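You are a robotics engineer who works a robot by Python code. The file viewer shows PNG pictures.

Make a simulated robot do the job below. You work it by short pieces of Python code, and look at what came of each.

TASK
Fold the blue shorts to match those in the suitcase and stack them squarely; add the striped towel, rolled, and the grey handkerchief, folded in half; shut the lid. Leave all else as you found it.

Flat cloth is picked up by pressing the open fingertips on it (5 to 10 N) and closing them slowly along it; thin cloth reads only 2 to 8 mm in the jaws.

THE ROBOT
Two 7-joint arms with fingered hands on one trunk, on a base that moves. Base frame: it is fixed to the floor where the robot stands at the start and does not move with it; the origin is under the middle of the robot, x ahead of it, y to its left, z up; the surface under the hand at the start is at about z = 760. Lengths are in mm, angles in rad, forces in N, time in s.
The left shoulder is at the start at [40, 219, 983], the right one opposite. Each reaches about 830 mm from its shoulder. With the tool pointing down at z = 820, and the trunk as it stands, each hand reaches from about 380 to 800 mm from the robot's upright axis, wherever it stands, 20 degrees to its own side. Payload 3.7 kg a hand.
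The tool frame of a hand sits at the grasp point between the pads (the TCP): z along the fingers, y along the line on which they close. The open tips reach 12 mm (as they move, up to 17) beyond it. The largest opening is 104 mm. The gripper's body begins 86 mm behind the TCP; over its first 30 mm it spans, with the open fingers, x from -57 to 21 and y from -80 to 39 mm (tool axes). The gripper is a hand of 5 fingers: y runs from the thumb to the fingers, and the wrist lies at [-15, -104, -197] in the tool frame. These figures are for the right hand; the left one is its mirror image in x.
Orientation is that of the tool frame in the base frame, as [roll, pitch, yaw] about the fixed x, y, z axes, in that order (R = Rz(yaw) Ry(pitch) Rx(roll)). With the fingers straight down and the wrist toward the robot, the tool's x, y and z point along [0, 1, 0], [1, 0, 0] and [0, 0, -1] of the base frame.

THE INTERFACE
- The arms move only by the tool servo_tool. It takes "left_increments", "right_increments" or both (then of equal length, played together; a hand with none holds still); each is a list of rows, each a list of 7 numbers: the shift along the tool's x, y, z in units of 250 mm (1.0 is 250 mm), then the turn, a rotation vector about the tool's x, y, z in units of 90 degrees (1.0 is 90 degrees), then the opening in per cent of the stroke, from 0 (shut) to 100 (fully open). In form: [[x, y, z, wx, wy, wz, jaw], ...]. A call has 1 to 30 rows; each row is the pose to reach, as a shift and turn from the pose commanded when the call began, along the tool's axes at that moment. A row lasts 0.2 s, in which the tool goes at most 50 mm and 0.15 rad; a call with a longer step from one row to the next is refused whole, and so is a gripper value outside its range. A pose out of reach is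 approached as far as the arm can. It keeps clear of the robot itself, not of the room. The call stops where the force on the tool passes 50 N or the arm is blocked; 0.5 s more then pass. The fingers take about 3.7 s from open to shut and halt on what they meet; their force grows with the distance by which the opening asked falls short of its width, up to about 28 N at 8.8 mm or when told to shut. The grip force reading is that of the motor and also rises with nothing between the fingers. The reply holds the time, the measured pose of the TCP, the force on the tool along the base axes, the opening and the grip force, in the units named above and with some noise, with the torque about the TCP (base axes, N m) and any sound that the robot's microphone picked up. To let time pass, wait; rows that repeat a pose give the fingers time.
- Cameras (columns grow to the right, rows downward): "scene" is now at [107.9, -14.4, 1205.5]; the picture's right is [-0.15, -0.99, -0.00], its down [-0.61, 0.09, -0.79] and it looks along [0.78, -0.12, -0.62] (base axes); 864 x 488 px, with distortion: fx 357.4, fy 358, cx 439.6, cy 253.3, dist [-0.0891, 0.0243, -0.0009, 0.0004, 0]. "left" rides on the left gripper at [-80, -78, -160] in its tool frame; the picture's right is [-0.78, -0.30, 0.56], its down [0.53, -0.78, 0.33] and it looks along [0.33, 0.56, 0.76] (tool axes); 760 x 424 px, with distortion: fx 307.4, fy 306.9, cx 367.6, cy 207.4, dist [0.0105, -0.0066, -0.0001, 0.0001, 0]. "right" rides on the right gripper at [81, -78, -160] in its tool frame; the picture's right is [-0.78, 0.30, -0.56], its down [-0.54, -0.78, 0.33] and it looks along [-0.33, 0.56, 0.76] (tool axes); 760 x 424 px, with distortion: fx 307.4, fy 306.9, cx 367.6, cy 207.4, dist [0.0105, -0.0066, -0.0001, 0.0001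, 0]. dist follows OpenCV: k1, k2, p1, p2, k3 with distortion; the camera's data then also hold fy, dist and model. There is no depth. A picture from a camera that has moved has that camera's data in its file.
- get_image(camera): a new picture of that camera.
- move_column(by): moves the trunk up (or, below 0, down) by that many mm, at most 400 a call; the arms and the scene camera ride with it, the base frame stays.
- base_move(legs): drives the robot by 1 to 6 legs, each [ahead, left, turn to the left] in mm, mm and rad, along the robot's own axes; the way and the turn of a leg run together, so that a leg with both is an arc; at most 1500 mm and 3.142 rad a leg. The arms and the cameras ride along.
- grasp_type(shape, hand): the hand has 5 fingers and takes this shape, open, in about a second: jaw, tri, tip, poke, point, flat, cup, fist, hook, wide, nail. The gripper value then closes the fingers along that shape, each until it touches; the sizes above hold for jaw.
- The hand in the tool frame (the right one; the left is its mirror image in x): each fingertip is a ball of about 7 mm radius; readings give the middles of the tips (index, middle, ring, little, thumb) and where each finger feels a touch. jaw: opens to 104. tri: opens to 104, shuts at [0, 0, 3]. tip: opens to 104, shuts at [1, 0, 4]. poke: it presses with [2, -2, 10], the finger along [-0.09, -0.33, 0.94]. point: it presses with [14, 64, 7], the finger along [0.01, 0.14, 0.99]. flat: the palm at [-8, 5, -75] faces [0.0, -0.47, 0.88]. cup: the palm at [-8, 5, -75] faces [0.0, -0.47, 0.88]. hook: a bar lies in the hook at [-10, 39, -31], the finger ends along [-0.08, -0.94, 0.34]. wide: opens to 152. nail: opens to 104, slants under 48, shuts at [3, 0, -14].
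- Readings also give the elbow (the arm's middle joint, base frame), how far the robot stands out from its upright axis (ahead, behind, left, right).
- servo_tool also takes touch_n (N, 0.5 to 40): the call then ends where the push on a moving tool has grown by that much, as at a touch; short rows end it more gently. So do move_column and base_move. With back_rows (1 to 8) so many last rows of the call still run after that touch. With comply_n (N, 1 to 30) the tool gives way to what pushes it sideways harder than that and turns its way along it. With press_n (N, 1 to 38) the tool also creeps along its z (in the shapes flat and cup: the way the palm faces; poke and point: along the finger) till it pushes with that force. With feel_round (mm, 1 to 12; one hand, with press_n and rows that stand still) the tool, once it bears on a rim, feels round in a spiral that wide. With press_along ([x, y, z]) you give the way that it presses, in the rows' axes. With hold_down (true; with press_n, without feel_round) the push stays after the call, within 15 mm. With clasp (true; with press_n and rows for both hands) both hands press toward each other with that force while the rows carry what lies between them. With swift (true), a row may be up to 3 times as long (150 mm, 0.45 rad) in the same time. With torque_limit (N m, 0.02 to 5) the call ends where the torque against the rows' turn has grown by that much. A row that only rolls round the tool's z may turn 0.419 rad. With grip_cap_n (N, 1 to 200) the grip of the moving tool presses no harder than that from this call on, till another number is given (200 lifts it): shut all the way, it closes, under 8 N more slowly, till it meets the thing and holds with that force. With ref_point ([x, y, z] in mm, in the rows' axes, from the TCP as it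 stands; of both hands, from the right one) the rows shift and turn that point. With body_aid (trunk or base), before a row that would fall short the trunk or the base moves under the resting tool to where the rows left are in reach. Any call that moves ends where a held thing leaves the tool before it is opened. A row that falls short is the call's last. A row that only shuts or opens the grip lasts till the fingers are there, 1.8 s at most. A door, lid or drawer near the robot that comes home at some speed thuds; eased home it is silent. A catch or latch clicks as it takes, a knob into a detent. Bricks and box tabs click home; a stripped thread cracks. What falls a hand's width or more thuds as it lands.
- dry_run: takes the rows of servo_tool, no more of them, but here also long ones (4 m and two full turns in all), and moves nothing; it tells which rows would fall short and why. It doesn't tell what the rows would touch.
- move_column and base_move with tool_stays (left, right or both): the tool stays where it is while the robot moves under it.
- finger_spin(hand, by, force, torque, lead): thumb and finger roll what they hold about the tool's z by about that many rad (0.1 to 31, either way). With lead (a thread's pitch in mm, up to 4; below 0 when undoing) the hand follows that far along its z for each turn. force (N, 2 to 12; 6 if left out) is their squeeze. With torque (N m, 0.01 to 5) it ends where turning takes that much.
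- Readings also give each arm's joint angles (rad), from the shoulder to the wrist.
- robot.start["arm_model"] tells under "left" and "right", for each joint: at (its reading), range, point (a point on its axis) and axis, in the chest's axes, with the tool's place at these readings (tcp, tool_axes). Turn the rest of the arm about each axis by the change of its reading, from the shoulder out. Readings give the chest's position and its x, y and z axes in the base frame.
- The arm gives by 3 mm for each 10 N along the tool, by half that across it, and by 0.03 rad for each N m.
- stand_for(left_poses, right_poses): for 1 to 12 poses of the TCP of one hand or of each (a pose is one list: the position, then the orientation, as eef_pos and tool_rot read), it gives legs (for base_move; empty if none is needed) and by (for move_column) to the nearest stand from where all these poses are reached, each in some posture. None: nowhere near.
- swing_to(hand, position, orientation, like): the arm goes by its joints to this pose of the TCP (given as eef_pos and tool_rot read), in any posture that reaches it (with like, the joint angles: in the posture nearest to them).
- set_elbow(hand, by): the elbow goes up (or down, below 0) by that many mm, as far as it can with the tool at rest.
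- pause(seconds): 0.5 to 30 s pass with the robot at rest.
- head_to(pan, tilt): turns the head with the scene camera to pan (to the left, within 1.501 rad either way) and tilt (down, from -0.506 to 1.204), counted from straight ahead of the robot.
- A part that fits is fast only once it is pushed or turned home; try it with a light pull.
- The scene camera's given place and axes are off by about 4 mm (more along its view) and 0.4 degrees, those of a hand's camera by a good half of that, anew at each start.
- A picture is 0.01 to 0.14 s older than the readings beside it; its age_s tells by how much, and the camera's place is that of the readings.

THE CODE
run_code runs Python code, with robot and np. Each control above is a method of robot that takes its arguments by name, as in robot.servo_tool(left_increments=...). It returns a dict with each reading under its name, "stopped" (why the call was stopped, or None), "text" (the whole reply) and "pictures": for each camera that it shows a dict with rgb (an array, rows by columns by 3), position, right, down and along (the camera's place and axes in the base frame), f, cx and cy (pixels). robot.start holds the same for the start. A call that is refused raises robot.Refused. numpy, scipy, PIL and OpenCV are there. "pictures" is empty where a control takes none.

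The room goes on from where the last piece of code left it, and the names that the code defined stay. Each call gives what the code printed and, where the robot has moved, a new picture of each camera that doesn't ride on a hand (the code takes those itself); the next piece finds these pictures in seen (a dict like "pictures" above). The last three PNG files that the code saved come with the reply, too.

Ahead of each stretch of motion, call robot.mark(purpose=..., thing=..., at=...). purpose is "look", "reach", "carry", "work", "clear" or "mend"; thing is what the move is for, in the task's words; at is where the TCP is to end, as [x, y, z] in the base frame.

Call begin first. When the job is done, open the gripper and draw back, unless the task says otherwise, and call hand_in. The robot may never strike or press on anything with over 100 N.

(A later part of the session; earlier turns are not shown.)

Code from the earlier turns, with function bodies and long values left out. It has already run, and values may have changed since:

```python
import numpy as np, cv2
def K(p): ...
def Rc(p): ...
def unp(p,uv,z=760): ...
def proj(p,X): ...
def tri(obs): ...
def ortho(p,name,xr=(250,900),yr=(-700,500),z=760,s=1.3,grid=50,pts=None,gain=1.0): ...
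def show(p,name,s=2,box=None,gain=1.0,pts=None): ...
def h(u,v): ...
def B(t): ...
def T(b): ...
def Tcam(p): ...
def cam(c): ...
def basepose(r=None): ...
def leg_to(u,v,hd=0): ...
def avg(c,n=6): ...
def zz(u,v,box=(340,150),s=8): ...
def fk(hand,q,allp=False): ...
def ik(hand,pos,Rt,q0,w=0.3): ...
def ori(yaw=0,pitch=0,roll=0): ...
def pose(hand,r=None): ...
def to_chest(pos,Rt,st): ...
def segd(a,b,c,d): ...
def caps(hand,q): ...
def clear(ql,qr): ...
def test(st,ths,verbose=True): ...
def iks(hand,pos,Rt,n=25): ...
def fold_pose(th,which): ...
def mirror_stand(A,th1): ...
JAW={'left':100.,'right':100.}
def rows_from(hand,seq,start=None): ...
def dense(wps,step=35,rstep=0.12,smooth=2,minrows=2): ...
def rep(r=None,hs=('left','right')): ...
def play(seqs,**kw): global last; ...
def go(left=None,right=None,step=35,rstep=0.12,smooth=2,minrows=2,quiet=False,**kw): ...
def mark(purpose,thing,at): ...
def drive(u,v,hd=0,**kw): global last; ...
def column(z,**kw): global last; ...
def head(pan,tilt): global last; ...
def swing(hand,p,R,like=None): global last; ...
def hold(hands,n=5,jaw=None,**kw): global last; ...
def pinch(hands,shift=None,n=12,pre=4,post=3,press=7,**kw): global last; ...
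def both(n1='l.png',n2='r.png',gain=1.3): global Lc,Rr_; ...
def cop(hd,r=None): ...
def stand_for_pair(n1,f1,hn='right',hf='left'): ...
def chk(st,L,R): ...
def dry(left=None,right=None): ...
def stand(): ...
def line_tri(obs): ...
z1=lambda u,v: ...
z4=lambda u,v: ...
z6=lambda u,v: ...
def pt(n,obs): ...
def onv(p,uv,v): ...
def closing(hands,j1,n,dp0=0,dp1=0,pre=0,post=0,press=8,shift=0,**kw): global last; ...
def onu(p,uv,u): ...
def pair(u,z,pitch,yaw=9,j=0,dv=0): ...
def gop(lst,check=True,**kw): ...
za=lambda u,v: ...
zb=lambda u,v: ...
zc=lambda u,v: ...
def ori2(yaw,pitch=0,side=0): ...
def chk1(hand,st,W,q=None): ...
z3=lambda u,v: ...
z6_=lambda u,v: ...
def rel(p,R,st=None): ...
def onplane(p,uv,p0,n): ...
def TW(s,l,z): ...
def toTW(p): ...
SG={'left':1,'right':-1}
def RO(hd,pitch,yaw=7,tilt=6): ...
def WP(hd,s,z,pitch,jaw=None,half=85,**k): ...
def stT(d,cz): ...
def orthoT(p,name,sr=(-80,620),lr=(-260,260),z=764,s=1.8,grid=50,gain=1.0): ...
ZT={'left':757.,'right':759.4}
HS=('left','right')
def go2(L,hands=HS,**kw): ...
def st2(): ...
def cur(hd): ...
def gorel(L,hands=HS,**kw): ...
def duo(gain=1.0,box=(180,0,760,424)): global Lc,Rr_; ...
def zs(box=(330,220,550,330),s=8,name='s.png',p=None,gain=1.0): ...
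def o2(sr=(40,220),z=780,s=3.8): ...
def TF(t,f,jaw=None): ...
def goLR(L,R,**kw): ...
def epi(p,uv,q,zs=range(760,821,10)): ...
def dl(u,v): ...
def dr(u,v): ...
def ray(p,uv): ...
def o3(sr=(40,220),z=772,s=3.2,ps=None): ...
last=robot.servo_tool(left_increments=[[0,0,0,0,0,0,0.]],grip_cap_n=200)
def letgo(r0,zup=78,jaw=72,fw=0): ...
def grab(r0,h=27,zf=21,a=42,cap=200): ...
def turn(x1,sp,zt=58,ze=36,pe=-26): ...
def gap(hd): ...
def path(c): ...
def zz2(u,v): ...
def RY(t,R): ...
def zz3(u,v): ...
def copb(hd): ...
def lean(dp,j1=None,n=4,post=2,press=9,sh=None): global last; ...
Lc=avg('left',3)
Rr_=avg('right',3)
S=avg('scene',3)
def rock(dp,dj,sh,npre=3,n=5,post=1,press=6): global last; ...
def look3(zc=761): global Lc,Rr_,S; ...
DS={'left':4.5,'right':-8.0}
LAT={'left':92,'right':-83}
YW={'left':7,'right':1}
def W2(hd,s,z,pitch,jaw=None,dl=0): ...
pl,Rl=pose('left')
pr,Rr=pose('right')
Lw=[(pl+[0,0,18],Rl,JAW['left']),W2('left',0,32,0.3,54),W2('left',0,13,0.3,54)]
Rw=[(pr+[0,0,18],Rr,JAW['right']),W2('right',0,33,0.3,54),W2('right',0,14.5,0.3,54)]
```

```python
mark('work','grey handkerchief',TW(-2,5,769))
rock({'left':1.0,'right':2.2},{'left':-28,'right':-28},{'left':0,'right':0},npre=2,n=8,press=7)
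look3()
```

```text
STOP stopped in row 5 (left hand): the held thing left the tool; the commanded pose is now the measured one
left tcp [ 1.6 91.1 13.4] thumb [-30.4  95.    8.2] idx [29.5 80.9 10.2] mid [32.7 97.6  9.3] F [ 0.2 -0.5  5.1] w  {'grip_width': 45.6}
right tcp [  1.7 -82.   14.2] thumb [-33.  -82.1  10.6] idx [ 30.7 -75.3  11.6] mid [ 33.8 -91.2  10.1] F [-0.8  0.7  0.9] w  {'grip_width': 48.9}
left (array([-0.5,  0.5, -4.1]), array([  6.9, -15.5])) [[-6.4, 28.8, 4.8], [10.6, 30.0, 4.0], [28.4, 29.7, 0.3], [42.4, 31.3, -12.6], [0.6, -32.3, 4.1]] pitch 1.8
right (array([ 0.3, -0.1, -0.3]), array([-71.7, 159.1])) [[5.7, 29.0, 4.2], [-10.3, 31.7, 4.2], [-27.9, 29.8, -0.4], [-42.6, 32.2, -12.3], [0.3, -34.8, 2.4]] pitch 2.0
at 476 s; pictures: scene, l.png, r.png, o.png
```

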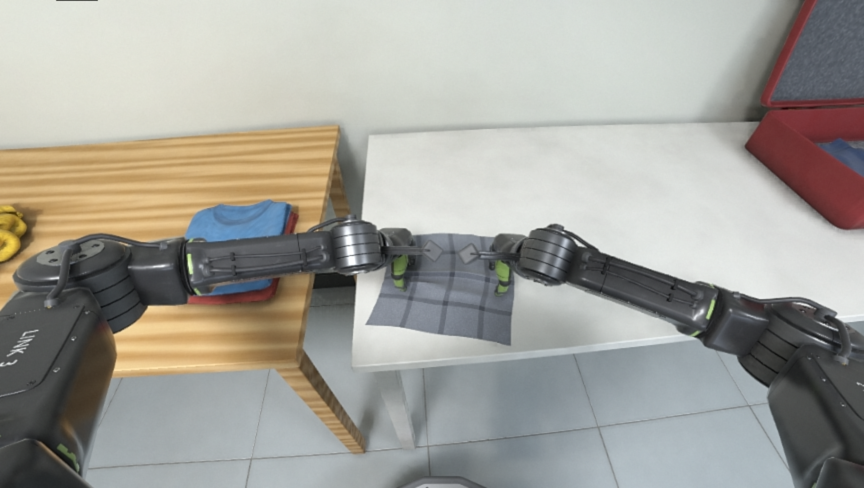

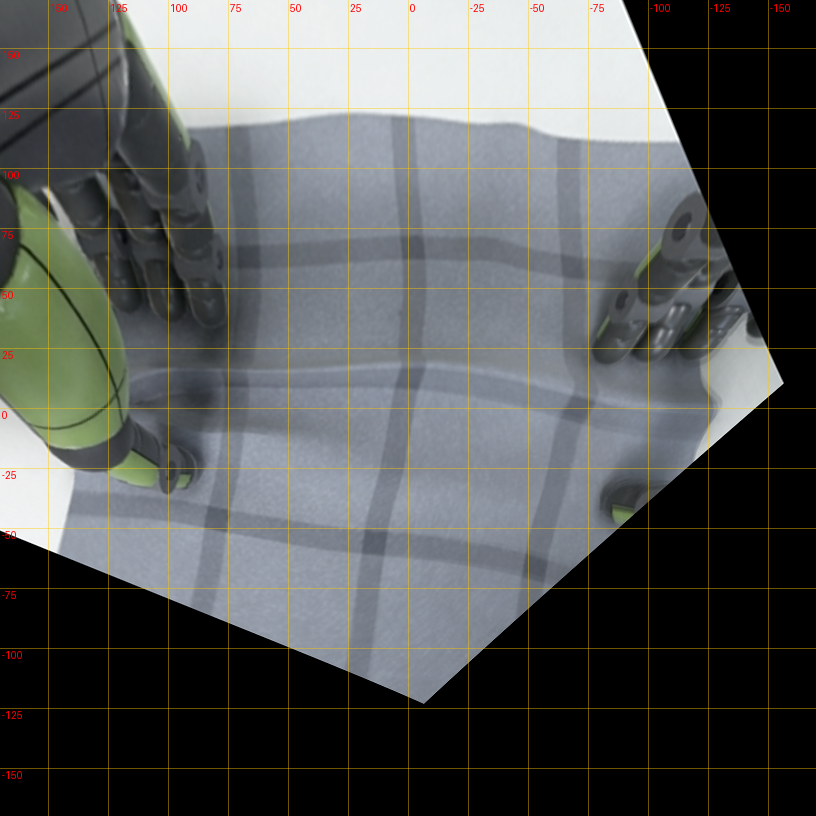

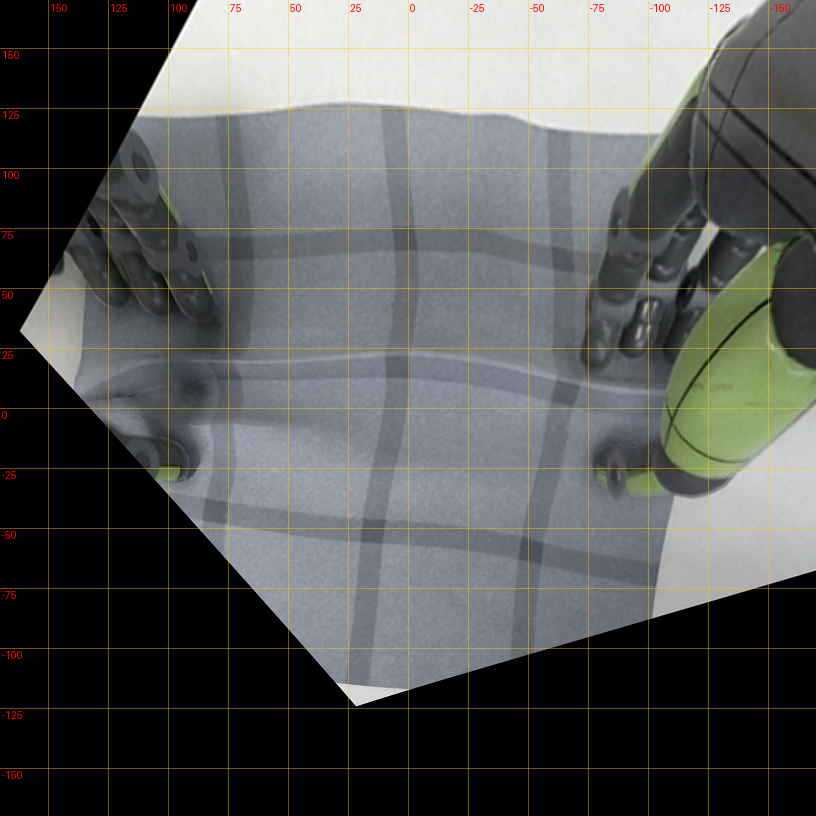

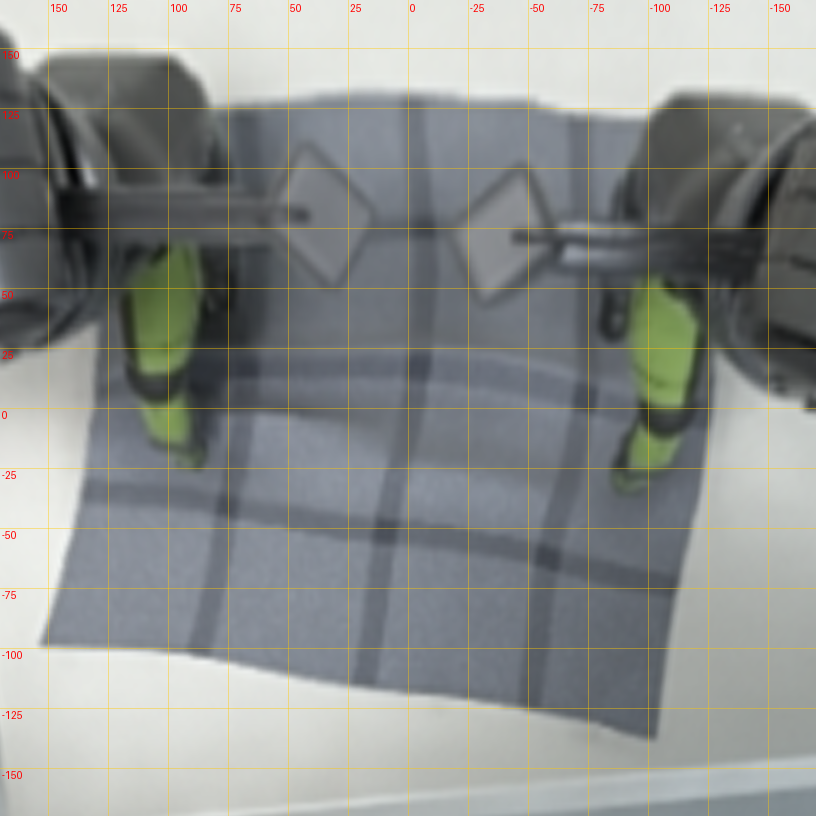

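```python
JAW['left']=JAW['right']=43
mark('work','grey handkerchief',TW(-2,5,769))
rock({'left':-0.6,'right':0.0},{'left':-20,'right':-20},{'left':2,'right':-10},npre=2,n=6,press=7)
look3()
```

```text
STOP stopped in row 9 (right hand): the held thing left the tool; the commanded pose is now the measured one
left tcp [ 4.3 90.  13. ] thumb [-17.5  92.    9.6] idx [22.2 82.   9.9] mid [26.7 97.1  8.2] F [ 0.1 -0.6  4.9] w  {'grip_width': 24.3, 'touch': [None, [16.1, 18.7, 11.7], None, None, None]}
right tcp [ -5.5 -81.2  14.5] thumb [-25.9 -80.3  10.1] idx [ 14.6 -74.4  10.5] mid [ 13.2 -91.5  10.3] F [-0.   0.3  4.6] w  {'grip_width': 22.1}
left (array([-0.6,  0.5, -3.8]), array([ 8.6, -4.9])) [[-5.4, 18.7, 4.2], [10.2, 21.3, 4.3], [27.1, 20.5, -0.4], [41.7, 21.7, -11.5], [-0.2, -21.9, 2.9]] pitch 1.5
right (array([ 0.4,  0.9, -3.9]), array([  8.5, -12.3])) [[5.9, 20.0, 5.6], [-11.1, 18.3, 3.9], [-27.8, 19.9, 0.6], [-43.2, 20.7, -12.4], [0.9, -20.6, 3.6]] pitch 2.6
at 479 s; pictures: scene, l.png, r.png, o.png
```

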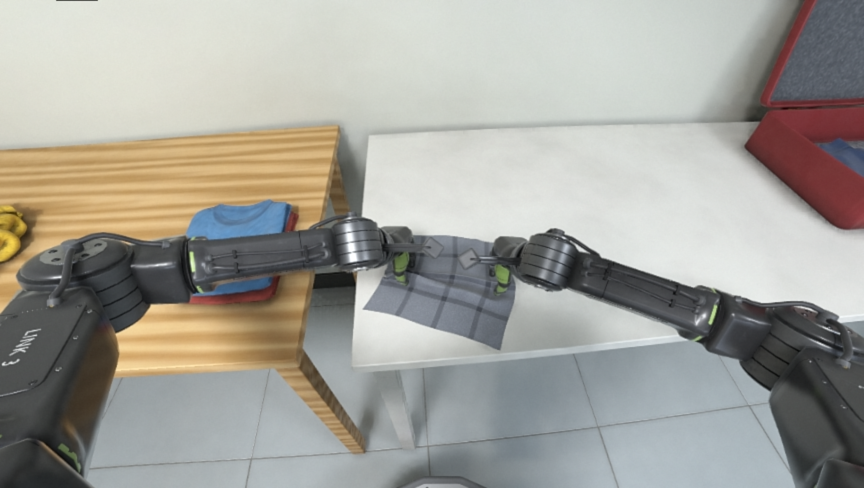

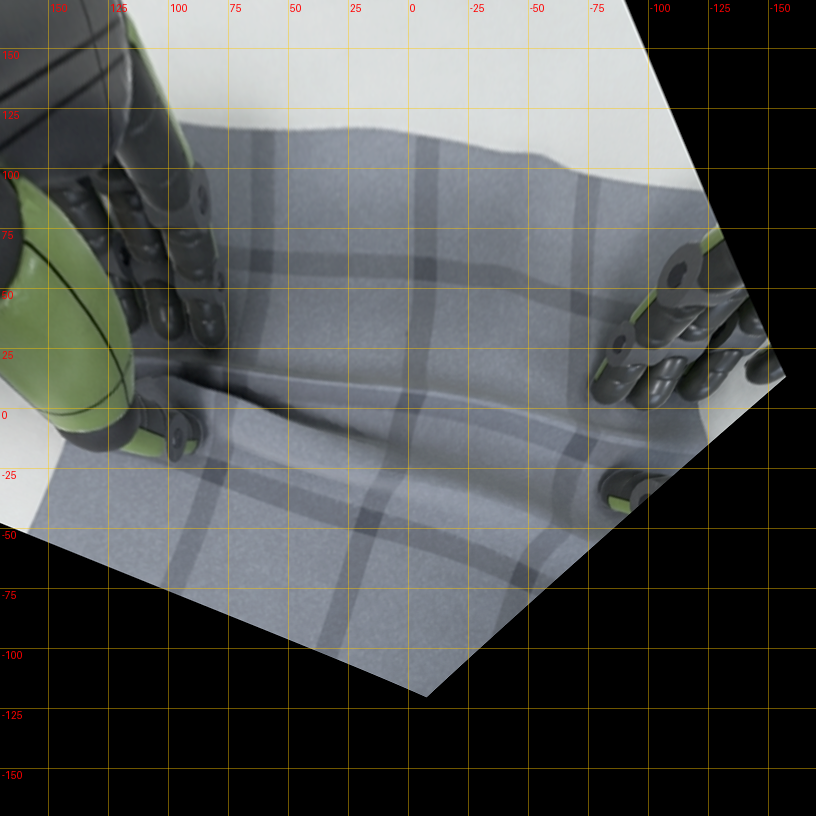

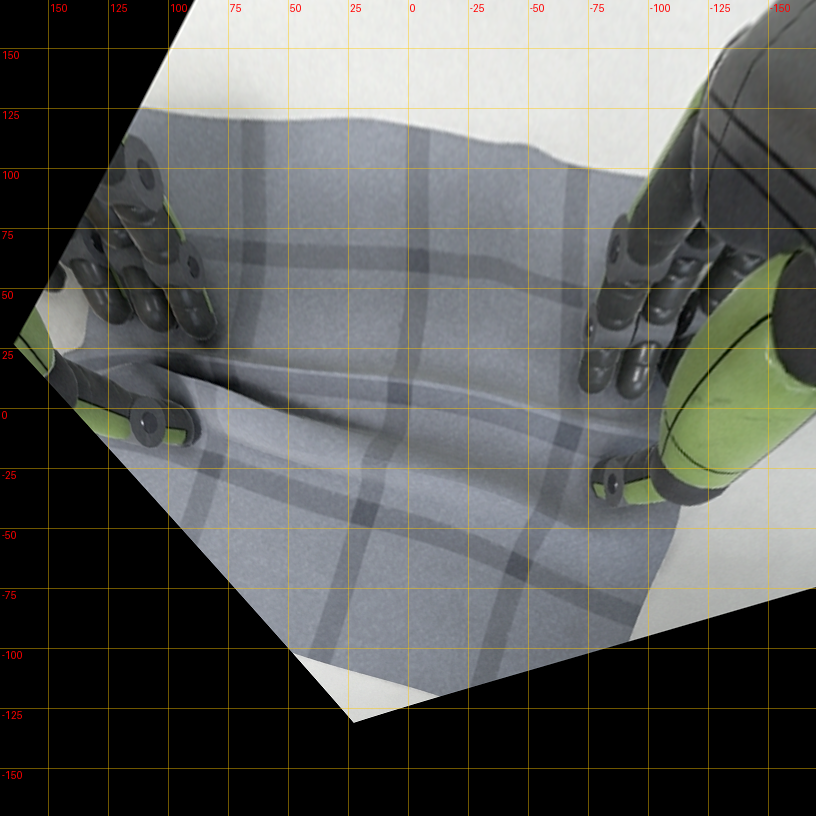

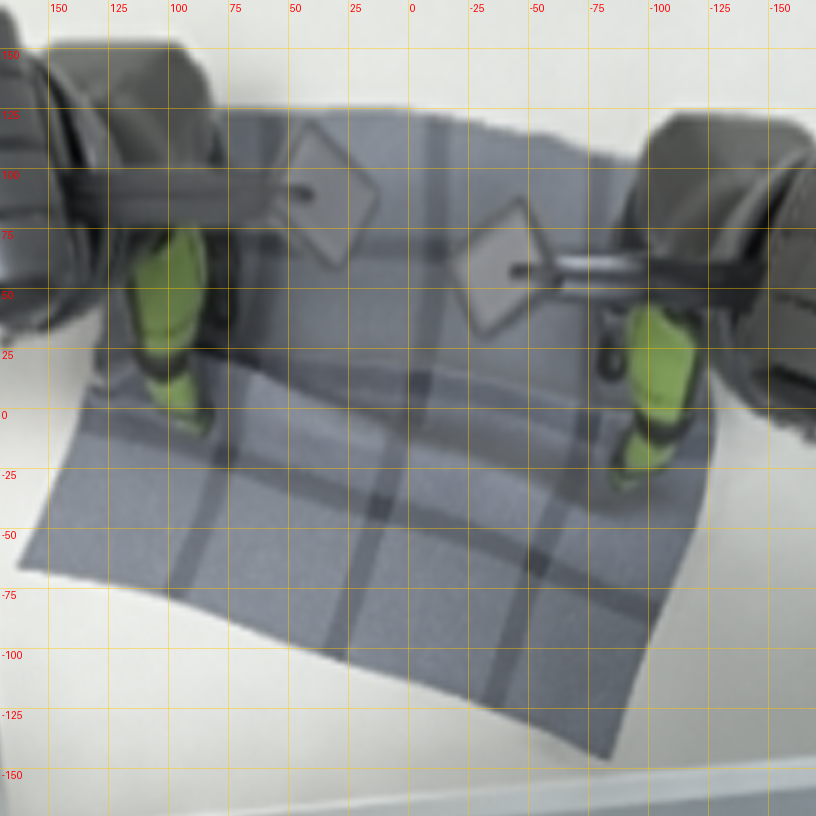

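```python
Lc=avg('left',6); Rr_=avg('right',6)
show(Lc,'l.png',2,gain=1.5); show(Rr_,'r.png',2,gain=1.5)
print(last['text'])
```

```text
time_s: 478.4
left_eef_pos: [672.9, 353.4, 770.0]
left_tool_rot: [3.115, 0.103, 1.015]
left_wrist_force: [-0.1, -0.6, 4.9]
left_ft_torque: [0.11, 0.0, 0.05]
left_grip_width: 24.3
left_finger_force: 0.1
left_shape: jaw
left_fingertips: [[-5.4, 18.7, 4.2], [10.2, 21.3, 4.3], [27.1, 20.5, -0.4], [41.7, 21.7, -11.5], [-0.2, -21.9, 2.9]]
left_touch: [-, [16.1, 18.7, 11.7], -, -, -]
left_joint angles: [1.262, 0.581, -1.669, 1.726, 0.627, -1.011, 1.358]
left_elbow: [593.0, 727.0, 1032.8]
right_eef_pos: [580.4, 207.6, 773.9]
right_tool_rot: [3.096, -0.105, 1.157]
right_wrist_force: [0.1, 0.3, 4.6]
right_ft_torque: [-0.04, -0.01, -0.05]
right_grip_width: 22.1
right_finger_force: 0.1
right_shape: jaw
right_fingertips: [[5.9, 20.0, 5.6], [-11.1, 18.3, 3.9], [-27.8, 19.9, 0.6], [-43.2, 20.7, -12.4], [0.9, -20.6, 3.6]]
right_joint angles: [0.955, 0.654, -1.307, 1.871, 0.459, -1.229, 1.272]
right_elbow: [229.0, 43.1, 970.0]
left joints allow a turn about the tool's z of: [0.698, -2.443]
right joints allow a turn about the tool's z of: [2.094, -3.665]
trunk travel left (down, up): [-355.0, 116.0]
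robot x, y, heading: [160.7, 510.3, -0.431]
stands out: [590.0, 370.0, 440.0, 470.0]
chest position: [162.1, 510.4, 1117.6]
chest axes: [[0.908, -0.4189, -0.0017], [0.4189, 0.908, 0.0001], [0.0015, -0.0008, 1.0]]
head pan, tilt: [0.002, 0.852]
stopped in row 9 (right hand): the held thing left the tool; the commanded pose is now the measured one
at 479 s; pictures: l.png, r.png
```

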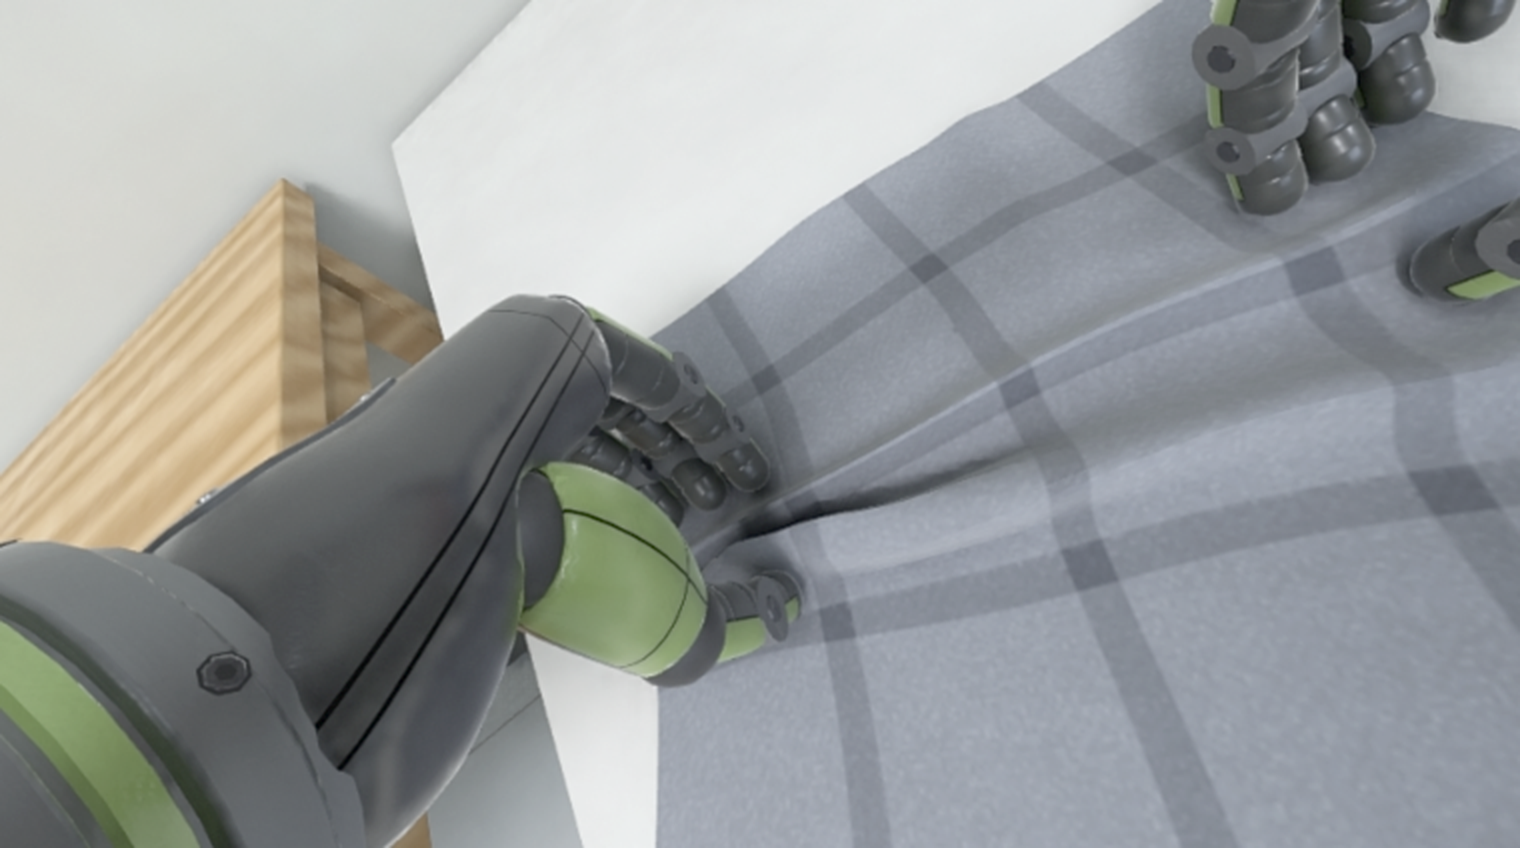

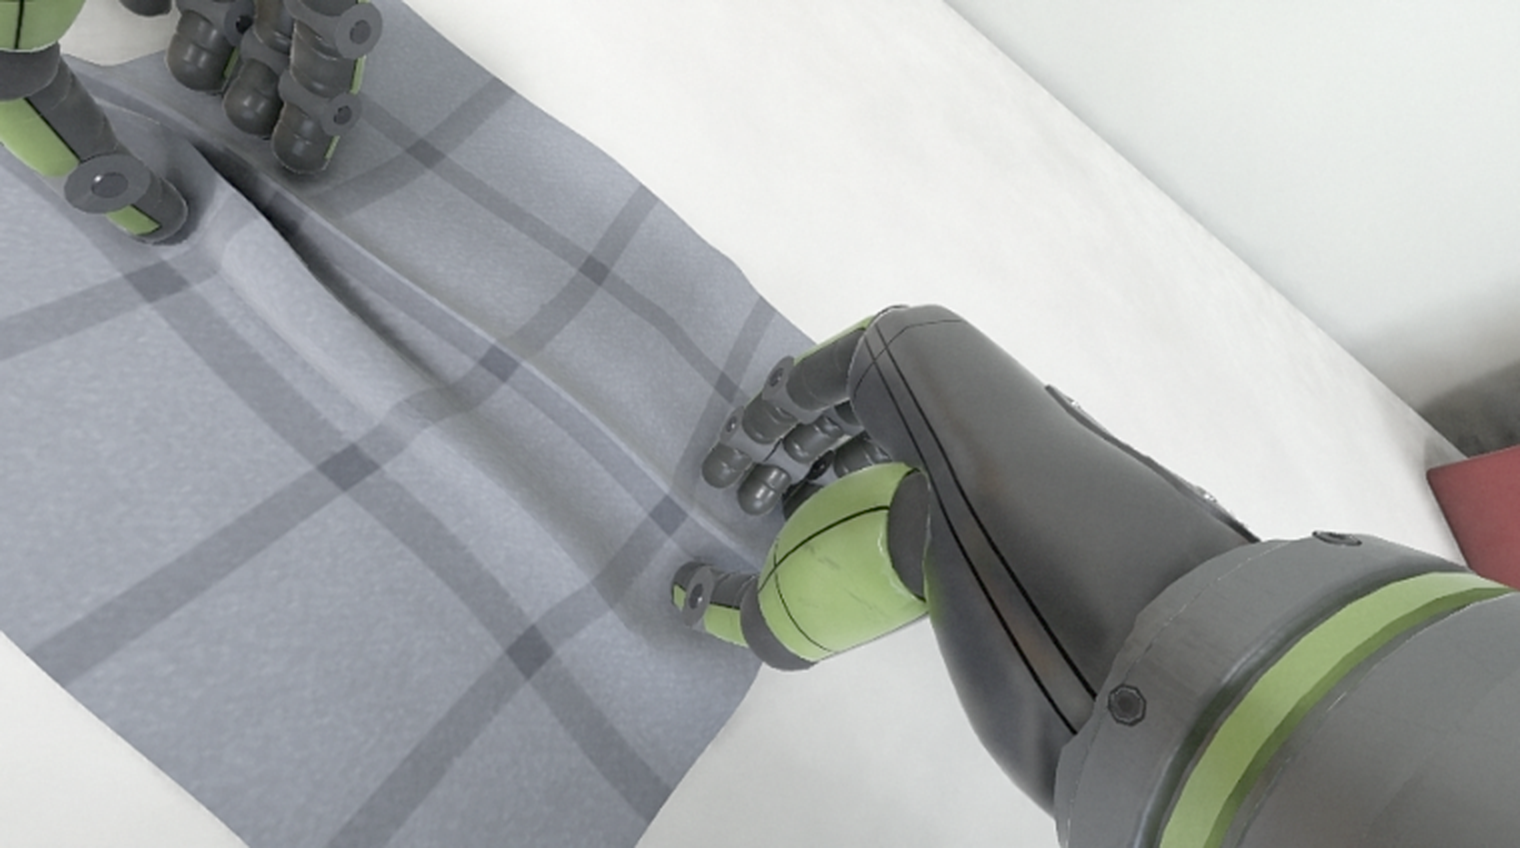

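```python
JAW['left']=23; JAW['right']=22
mark('mend','grey handkerchief',TW(-16,91,770))
rock({'left':1.5,'right':1.0},{'left':46,'right':0},{'left':-24,'right':0},npre=2,n=10,press=6)
look3()
```

```text
left tcp [-19.8  92.4  13.6] thumb [-67.5  97.6   8. ] idx [22.  81.2 11.7] mid [24.8 97.9 10.4] F [-0.8 -0.2  6.6] w  {'grip_width': 75.3}
right tcp [ -7.2 -81.1  13.4] thumb [-23.1 -81.6  10.6] idx [  8.7 -74.6  12.5] mid [ 11.2 -90.8  10. ] F [-0.4  0.3  4.6] w  {'grip_width': 24.3}
left (array([-0.6, -0.3, -5.6]), array([  4.8, -40.7])) [[-5.8, 42.7, 4.5], [11.2, 43.5, 4.0], [28.6, 42.8, 0.0], [43.4, 44.8, -13.5], [0.0, -48.2, 3.4]] pitch 2.6
right (array([ 0.3,  0.5, -4. ]), array([ 12.2, -10.3])) [[6.0, 15.9, 2.5], [-10.4, 18.0, 3.4], [-28.3, 17.0, 0.4], [-43.1, 18.5, -11.9], [-0.4, -16.1, 1.8]] pitch 3.4
at 482 s; pictures: scene, l.png, r.png, o.png
```

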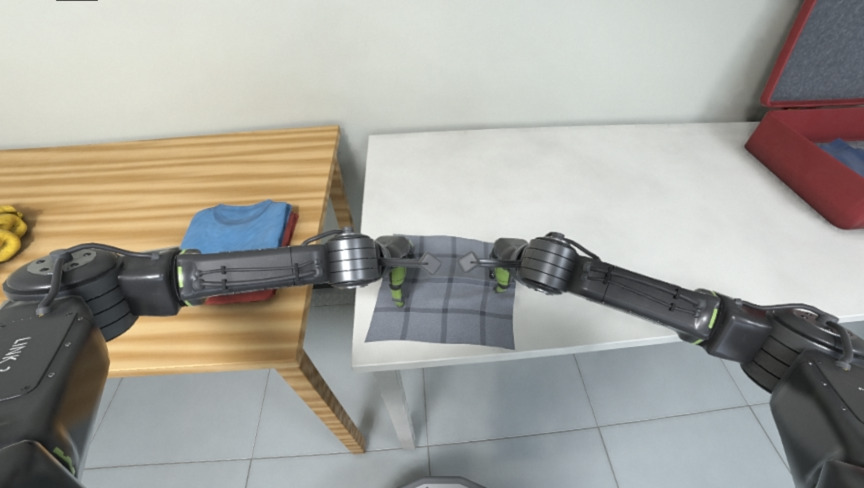

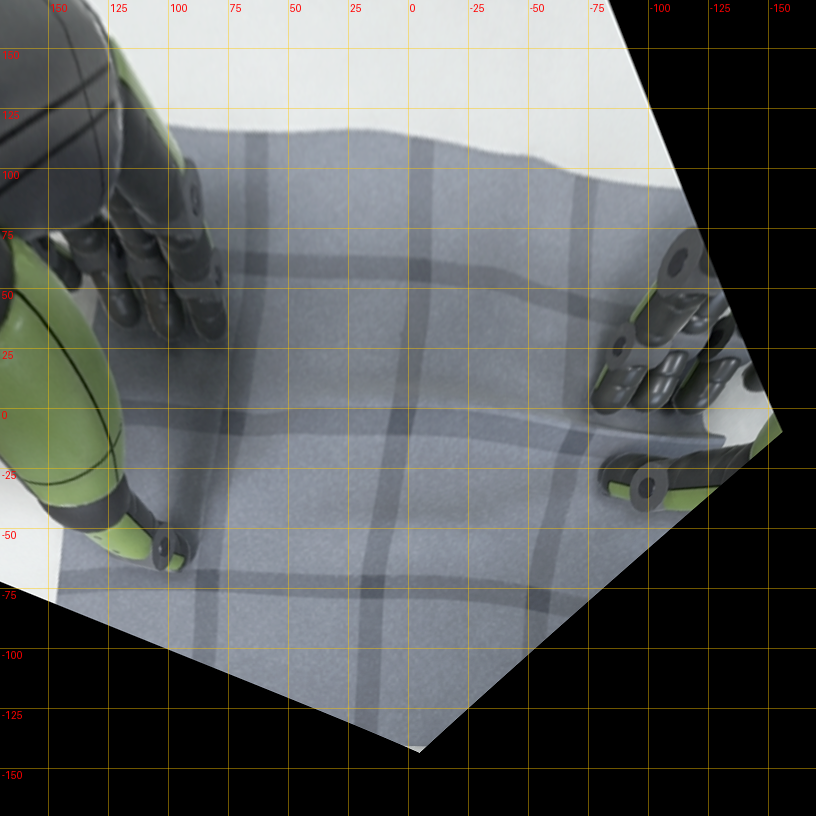

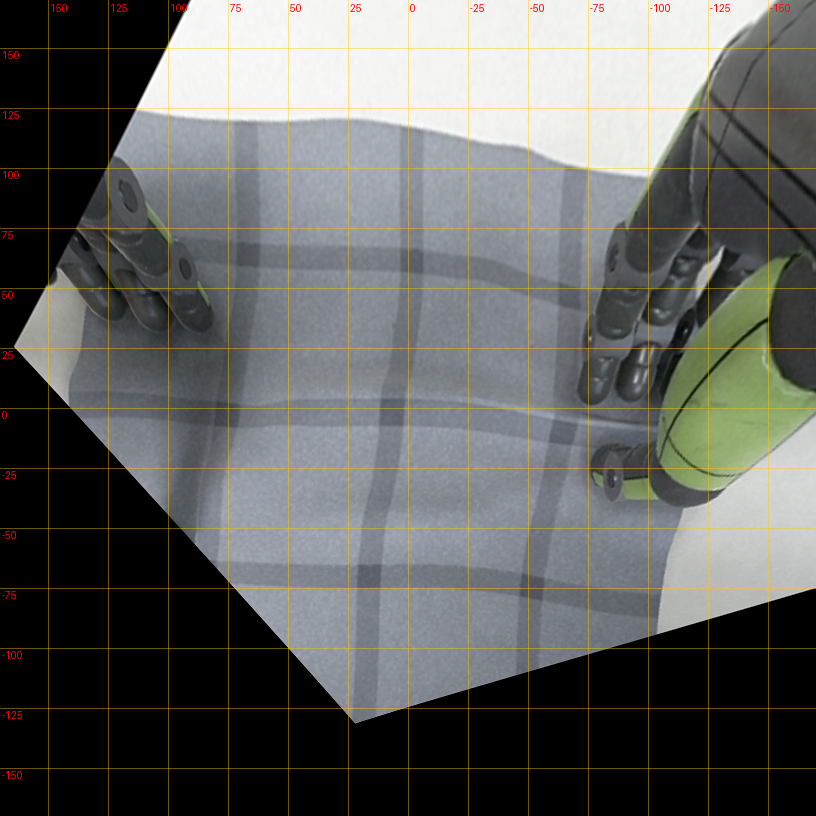

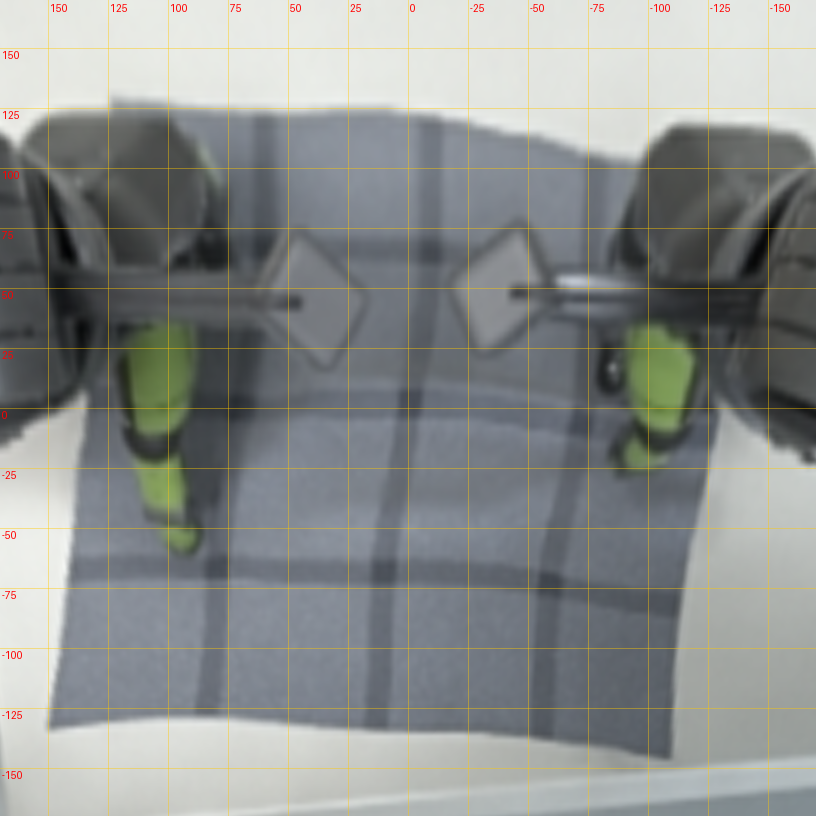

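```python
pLc=TW(-9.5,98,0); pRc=TW(-22,-67,0)
O_T=((pLc+pRc)/2)[:2]; d=pLc-pRc; A_T=np.degrees(np.arctan2(-d[0],d[1])); half=np.linalg.norm(d)/2
print(A_T,O_T,half)
DS={'left':0.,'right':0.}; LAT={'left':half,'right':-half}; YW={'left':7,'right':7}
pl,Rl=pose('left');pr,Rr=pose('right')
Lw=[(pl+[0,0,20],Rl,JAW['left']),W2('left',0,34,2.2,40),W2('left',0,13.5,2.2,40)]
Rw=[(pr+[0,0,20],Rr,JAW['right']+4),W2('right',0,35,3.6,33),W2('right',0,14.5,3.6,33)]
chk(stand(),Lw,Rw)
if dry(left=Lw,right=Rw):
    mark('mend','grey handkerchief',TW(0,0,770))
    go(left=Lw,right=Rw,step=7,smooth=1,quiet=True)
    hold(HS,4,press_n=6); st2()
    for hd in HS: print(hd,copb(hd),last[hd+'_fingertips'],'pitch',np.degrees(np.arcsin(pose(hd)[1][2,1])).round(1))
    look3()
```

```text
-9.832313983188525 [484.81 485.94] 82.73640371686457
err 0.0 0.0 clear 8 L [ 506.78   73.88 -327.2 ] R [ 505.99  -99.62 -325.  ] ql [ 1.27  0.63 -1.65  1.86  0.59 -1.09  1.4 ] qr [ 0.97  0.67 -1.29  1.91  0.48 -1.26  1.27]
err 0.0 0.0 clear 8 L [ 512.61   79.49 -326.8 ] R [ 499.23  -85.44 -323.4 ] ql [ 1.28  0.66 -1.66  1.84  0.63 -1.    1.3 ] qr [ 0.97  0.64 -1.31  1.93  0.45 -1.28  1.28]
err 0.0 0.0 clear 8 L [ 512.61   79.49 -347.3 ] R [ 499.23  -85.44 -343.9 ] ql [ 1.24  0.65 -1.68  1.8   0.59 -0.96  1.31] qr [ 0.94  0.63 -1.33  1.89  0.4  -1.24  1.29]
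every row is in reach
left p [498.71 568.59 770.8 ] z [  2. -11. -99.] y [ 96. -29.   5.] F [-0.77  0.37  4.8 ] w 42.4 gf 0.1 elb [ 304.  904. 1029.] q [ 1.23  0.65 -1.66  1.82  0.58 -0.98  1.31]
right p [471.9  404.63 775.3 ] z [  8.   9. -99.] y [100.  -6.   7.] F [-0.75 -0.58  7.2 ] w 32.7 gf 0.0 elb [203. 124. 963.] q [ 0.94  0.63 -1.31  1.9   0.41 -1.26  1.28]
left_mean force: [-0.95, 0.68, 6.21]
right_mean force: [-0.92, -0.17, 6.44]
left joints allow a turn about the tool's z of: [0.698, -2.443]
right joints allow a turn about the tool's z of: [2.094, -3.665]
left tcp [-0.4 83.8 13.8] thumb [-29.2  87.1   8.6] idx [26.  73.6 12.1] mid [29.2 91.1  9.6] F [-0.8  0.4  4.8] w  {'grip_width': 42.4}
right tcp [  1.2 -82.3  15.9] thumb [-24.6 -85.2  10.2] idx [ 24.2 -73.3  14.3] mid [ 26.5 -89.6  13.2] F [-0.7 -0.6  7.2] w  {'grip_width': 32.7}
left (array([ 0.1, -0.5, -3.9]), array([  9.1, -20.6])) [[-6.7, 27.3, 3.8], [11.3, 28.3, 4.6], [26.6, 29.8, 0.0], [41.9, 30.8, -11.8], [0.2, -29.2, 3.7]] pitch 3.0
right (array([-0.4,  0.5, -6.6]), array([  7., -38.])) [[5.9, 23.7, 3.9], [-10.6, 24.1, 3.5], [-28.3, 23.8, 0.4], [-42.8, 26.6, -12.1], [-0.2, -26.3, 3.8]] pitch 4.2
at 485 s; pictures: scene, l.png, r.png, o.png
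```

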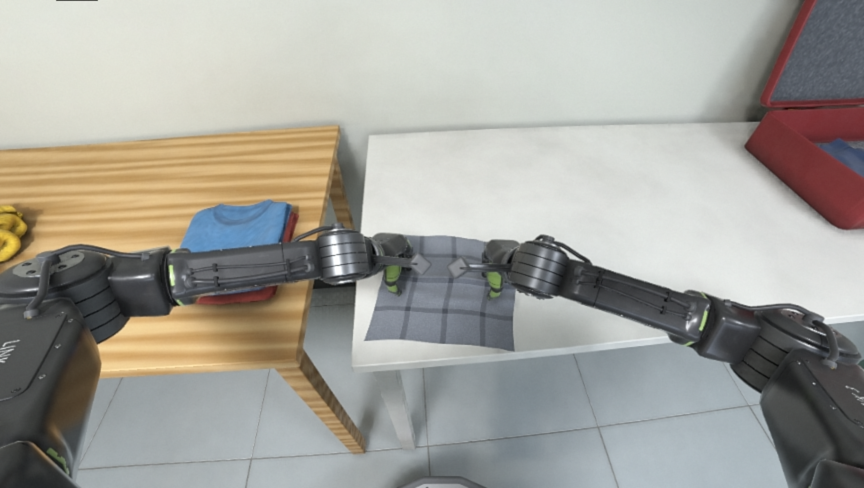

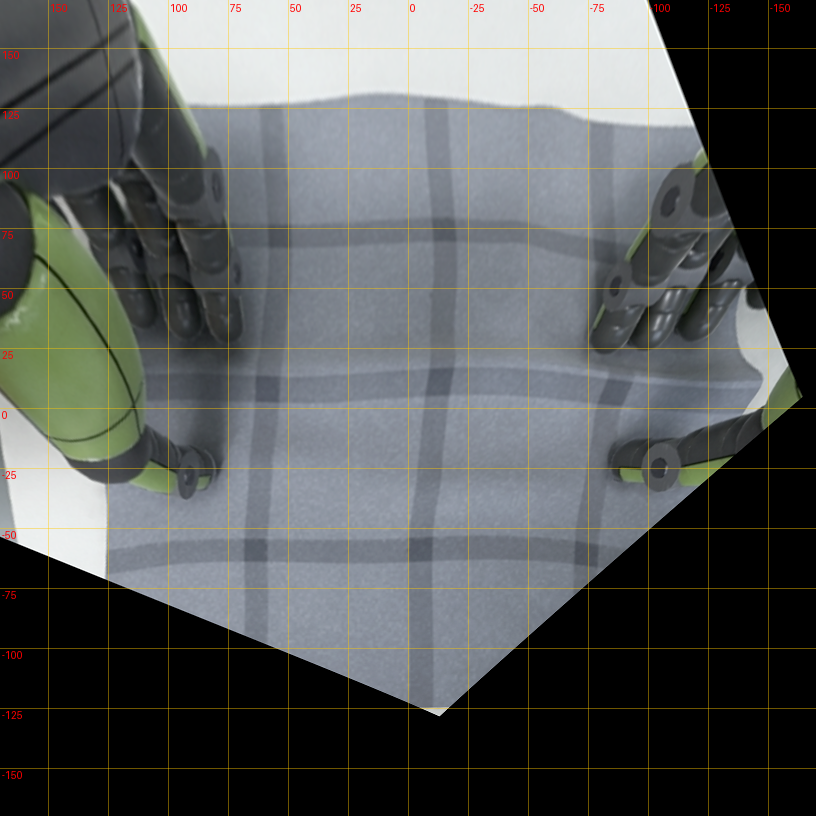

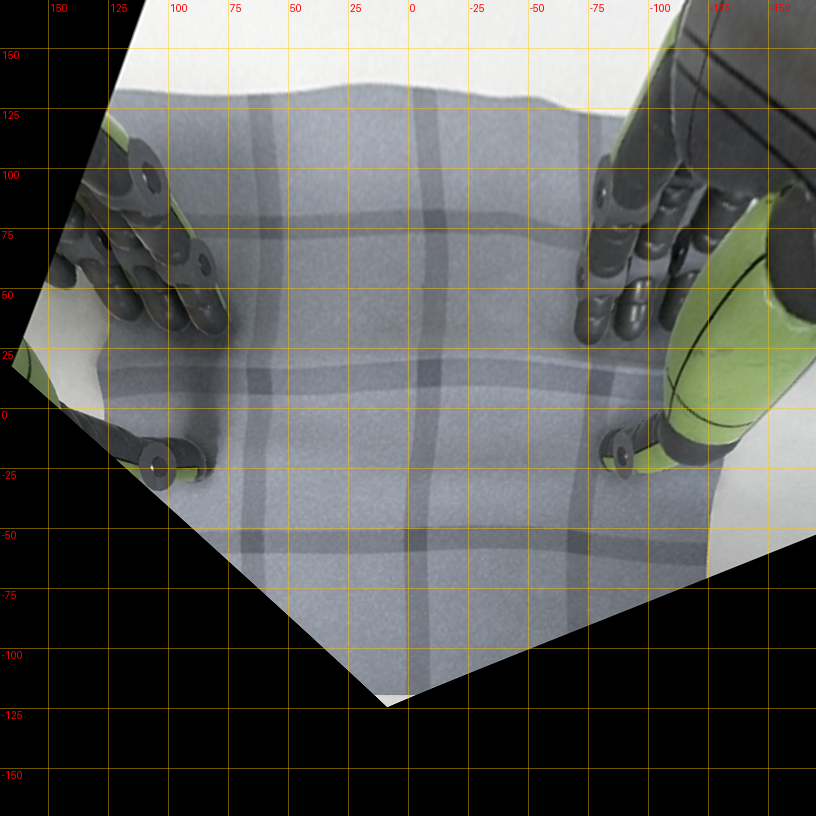

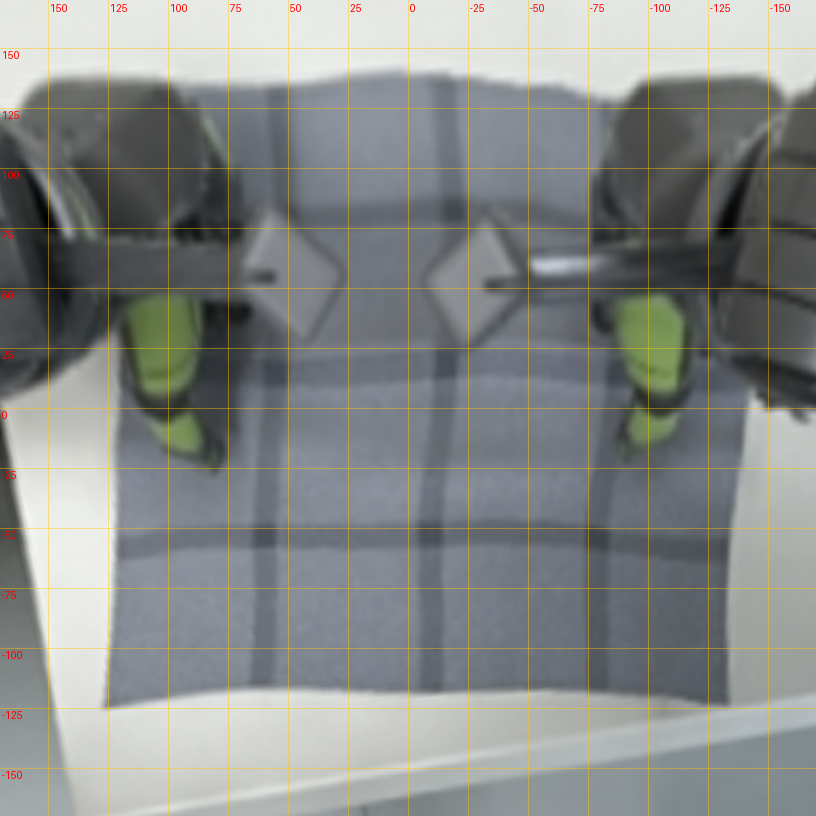

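```python
mark('work','grey handkerchief',TW(3,0,770))
rock({'left':-0.4,'right':-0.6},{'left':-22,'right':-16},{'left':3.5,'right':4},npre=1,n=6,press=6)
look3()
```

```text
left tcp [ 3.9 82.8 11.3] thumb [-4.5 82.7  9. ] idx [15.1 75.   8.1] mid [16.4 91.5  8. ] F [-0.1  0.1  7.5] w  {'grip_width': 12.2}
right tcp [  5.5 -81.6  13.1] thumb [ -2.8 -82.3  10.8] idx [ 15.1 -73.6  11.3] mid [ 18.5 -90.5   9.5] F [ 0.6 -0.4  6.8] w  {'grip_width': 11.1}
left (array([-0.3,  0.4, -6.5]), array([4.9, 8.2])) [[-6.0, 11.8, 4.5], [10.4, 11.2, 2.9], [27.5, 7.3, -0.6], [42.2, 9.8, -12.9], [-0.9, -8.5, 1.9]] pitch 3.3
right (array([-0.2,  1.7, -6.1]), array([ 4.2, -3.1])) [[6.5, 10.4, 3.1], [-10.8, 11.5, 3.4], [-28.7, 8.1, -0.2], [-42.6, 10.1, -12.1], [0.2, -8.4, 1.8]] pitch 3.9
at 490 s; pictures: scene, l.png, r.png, o.png
```

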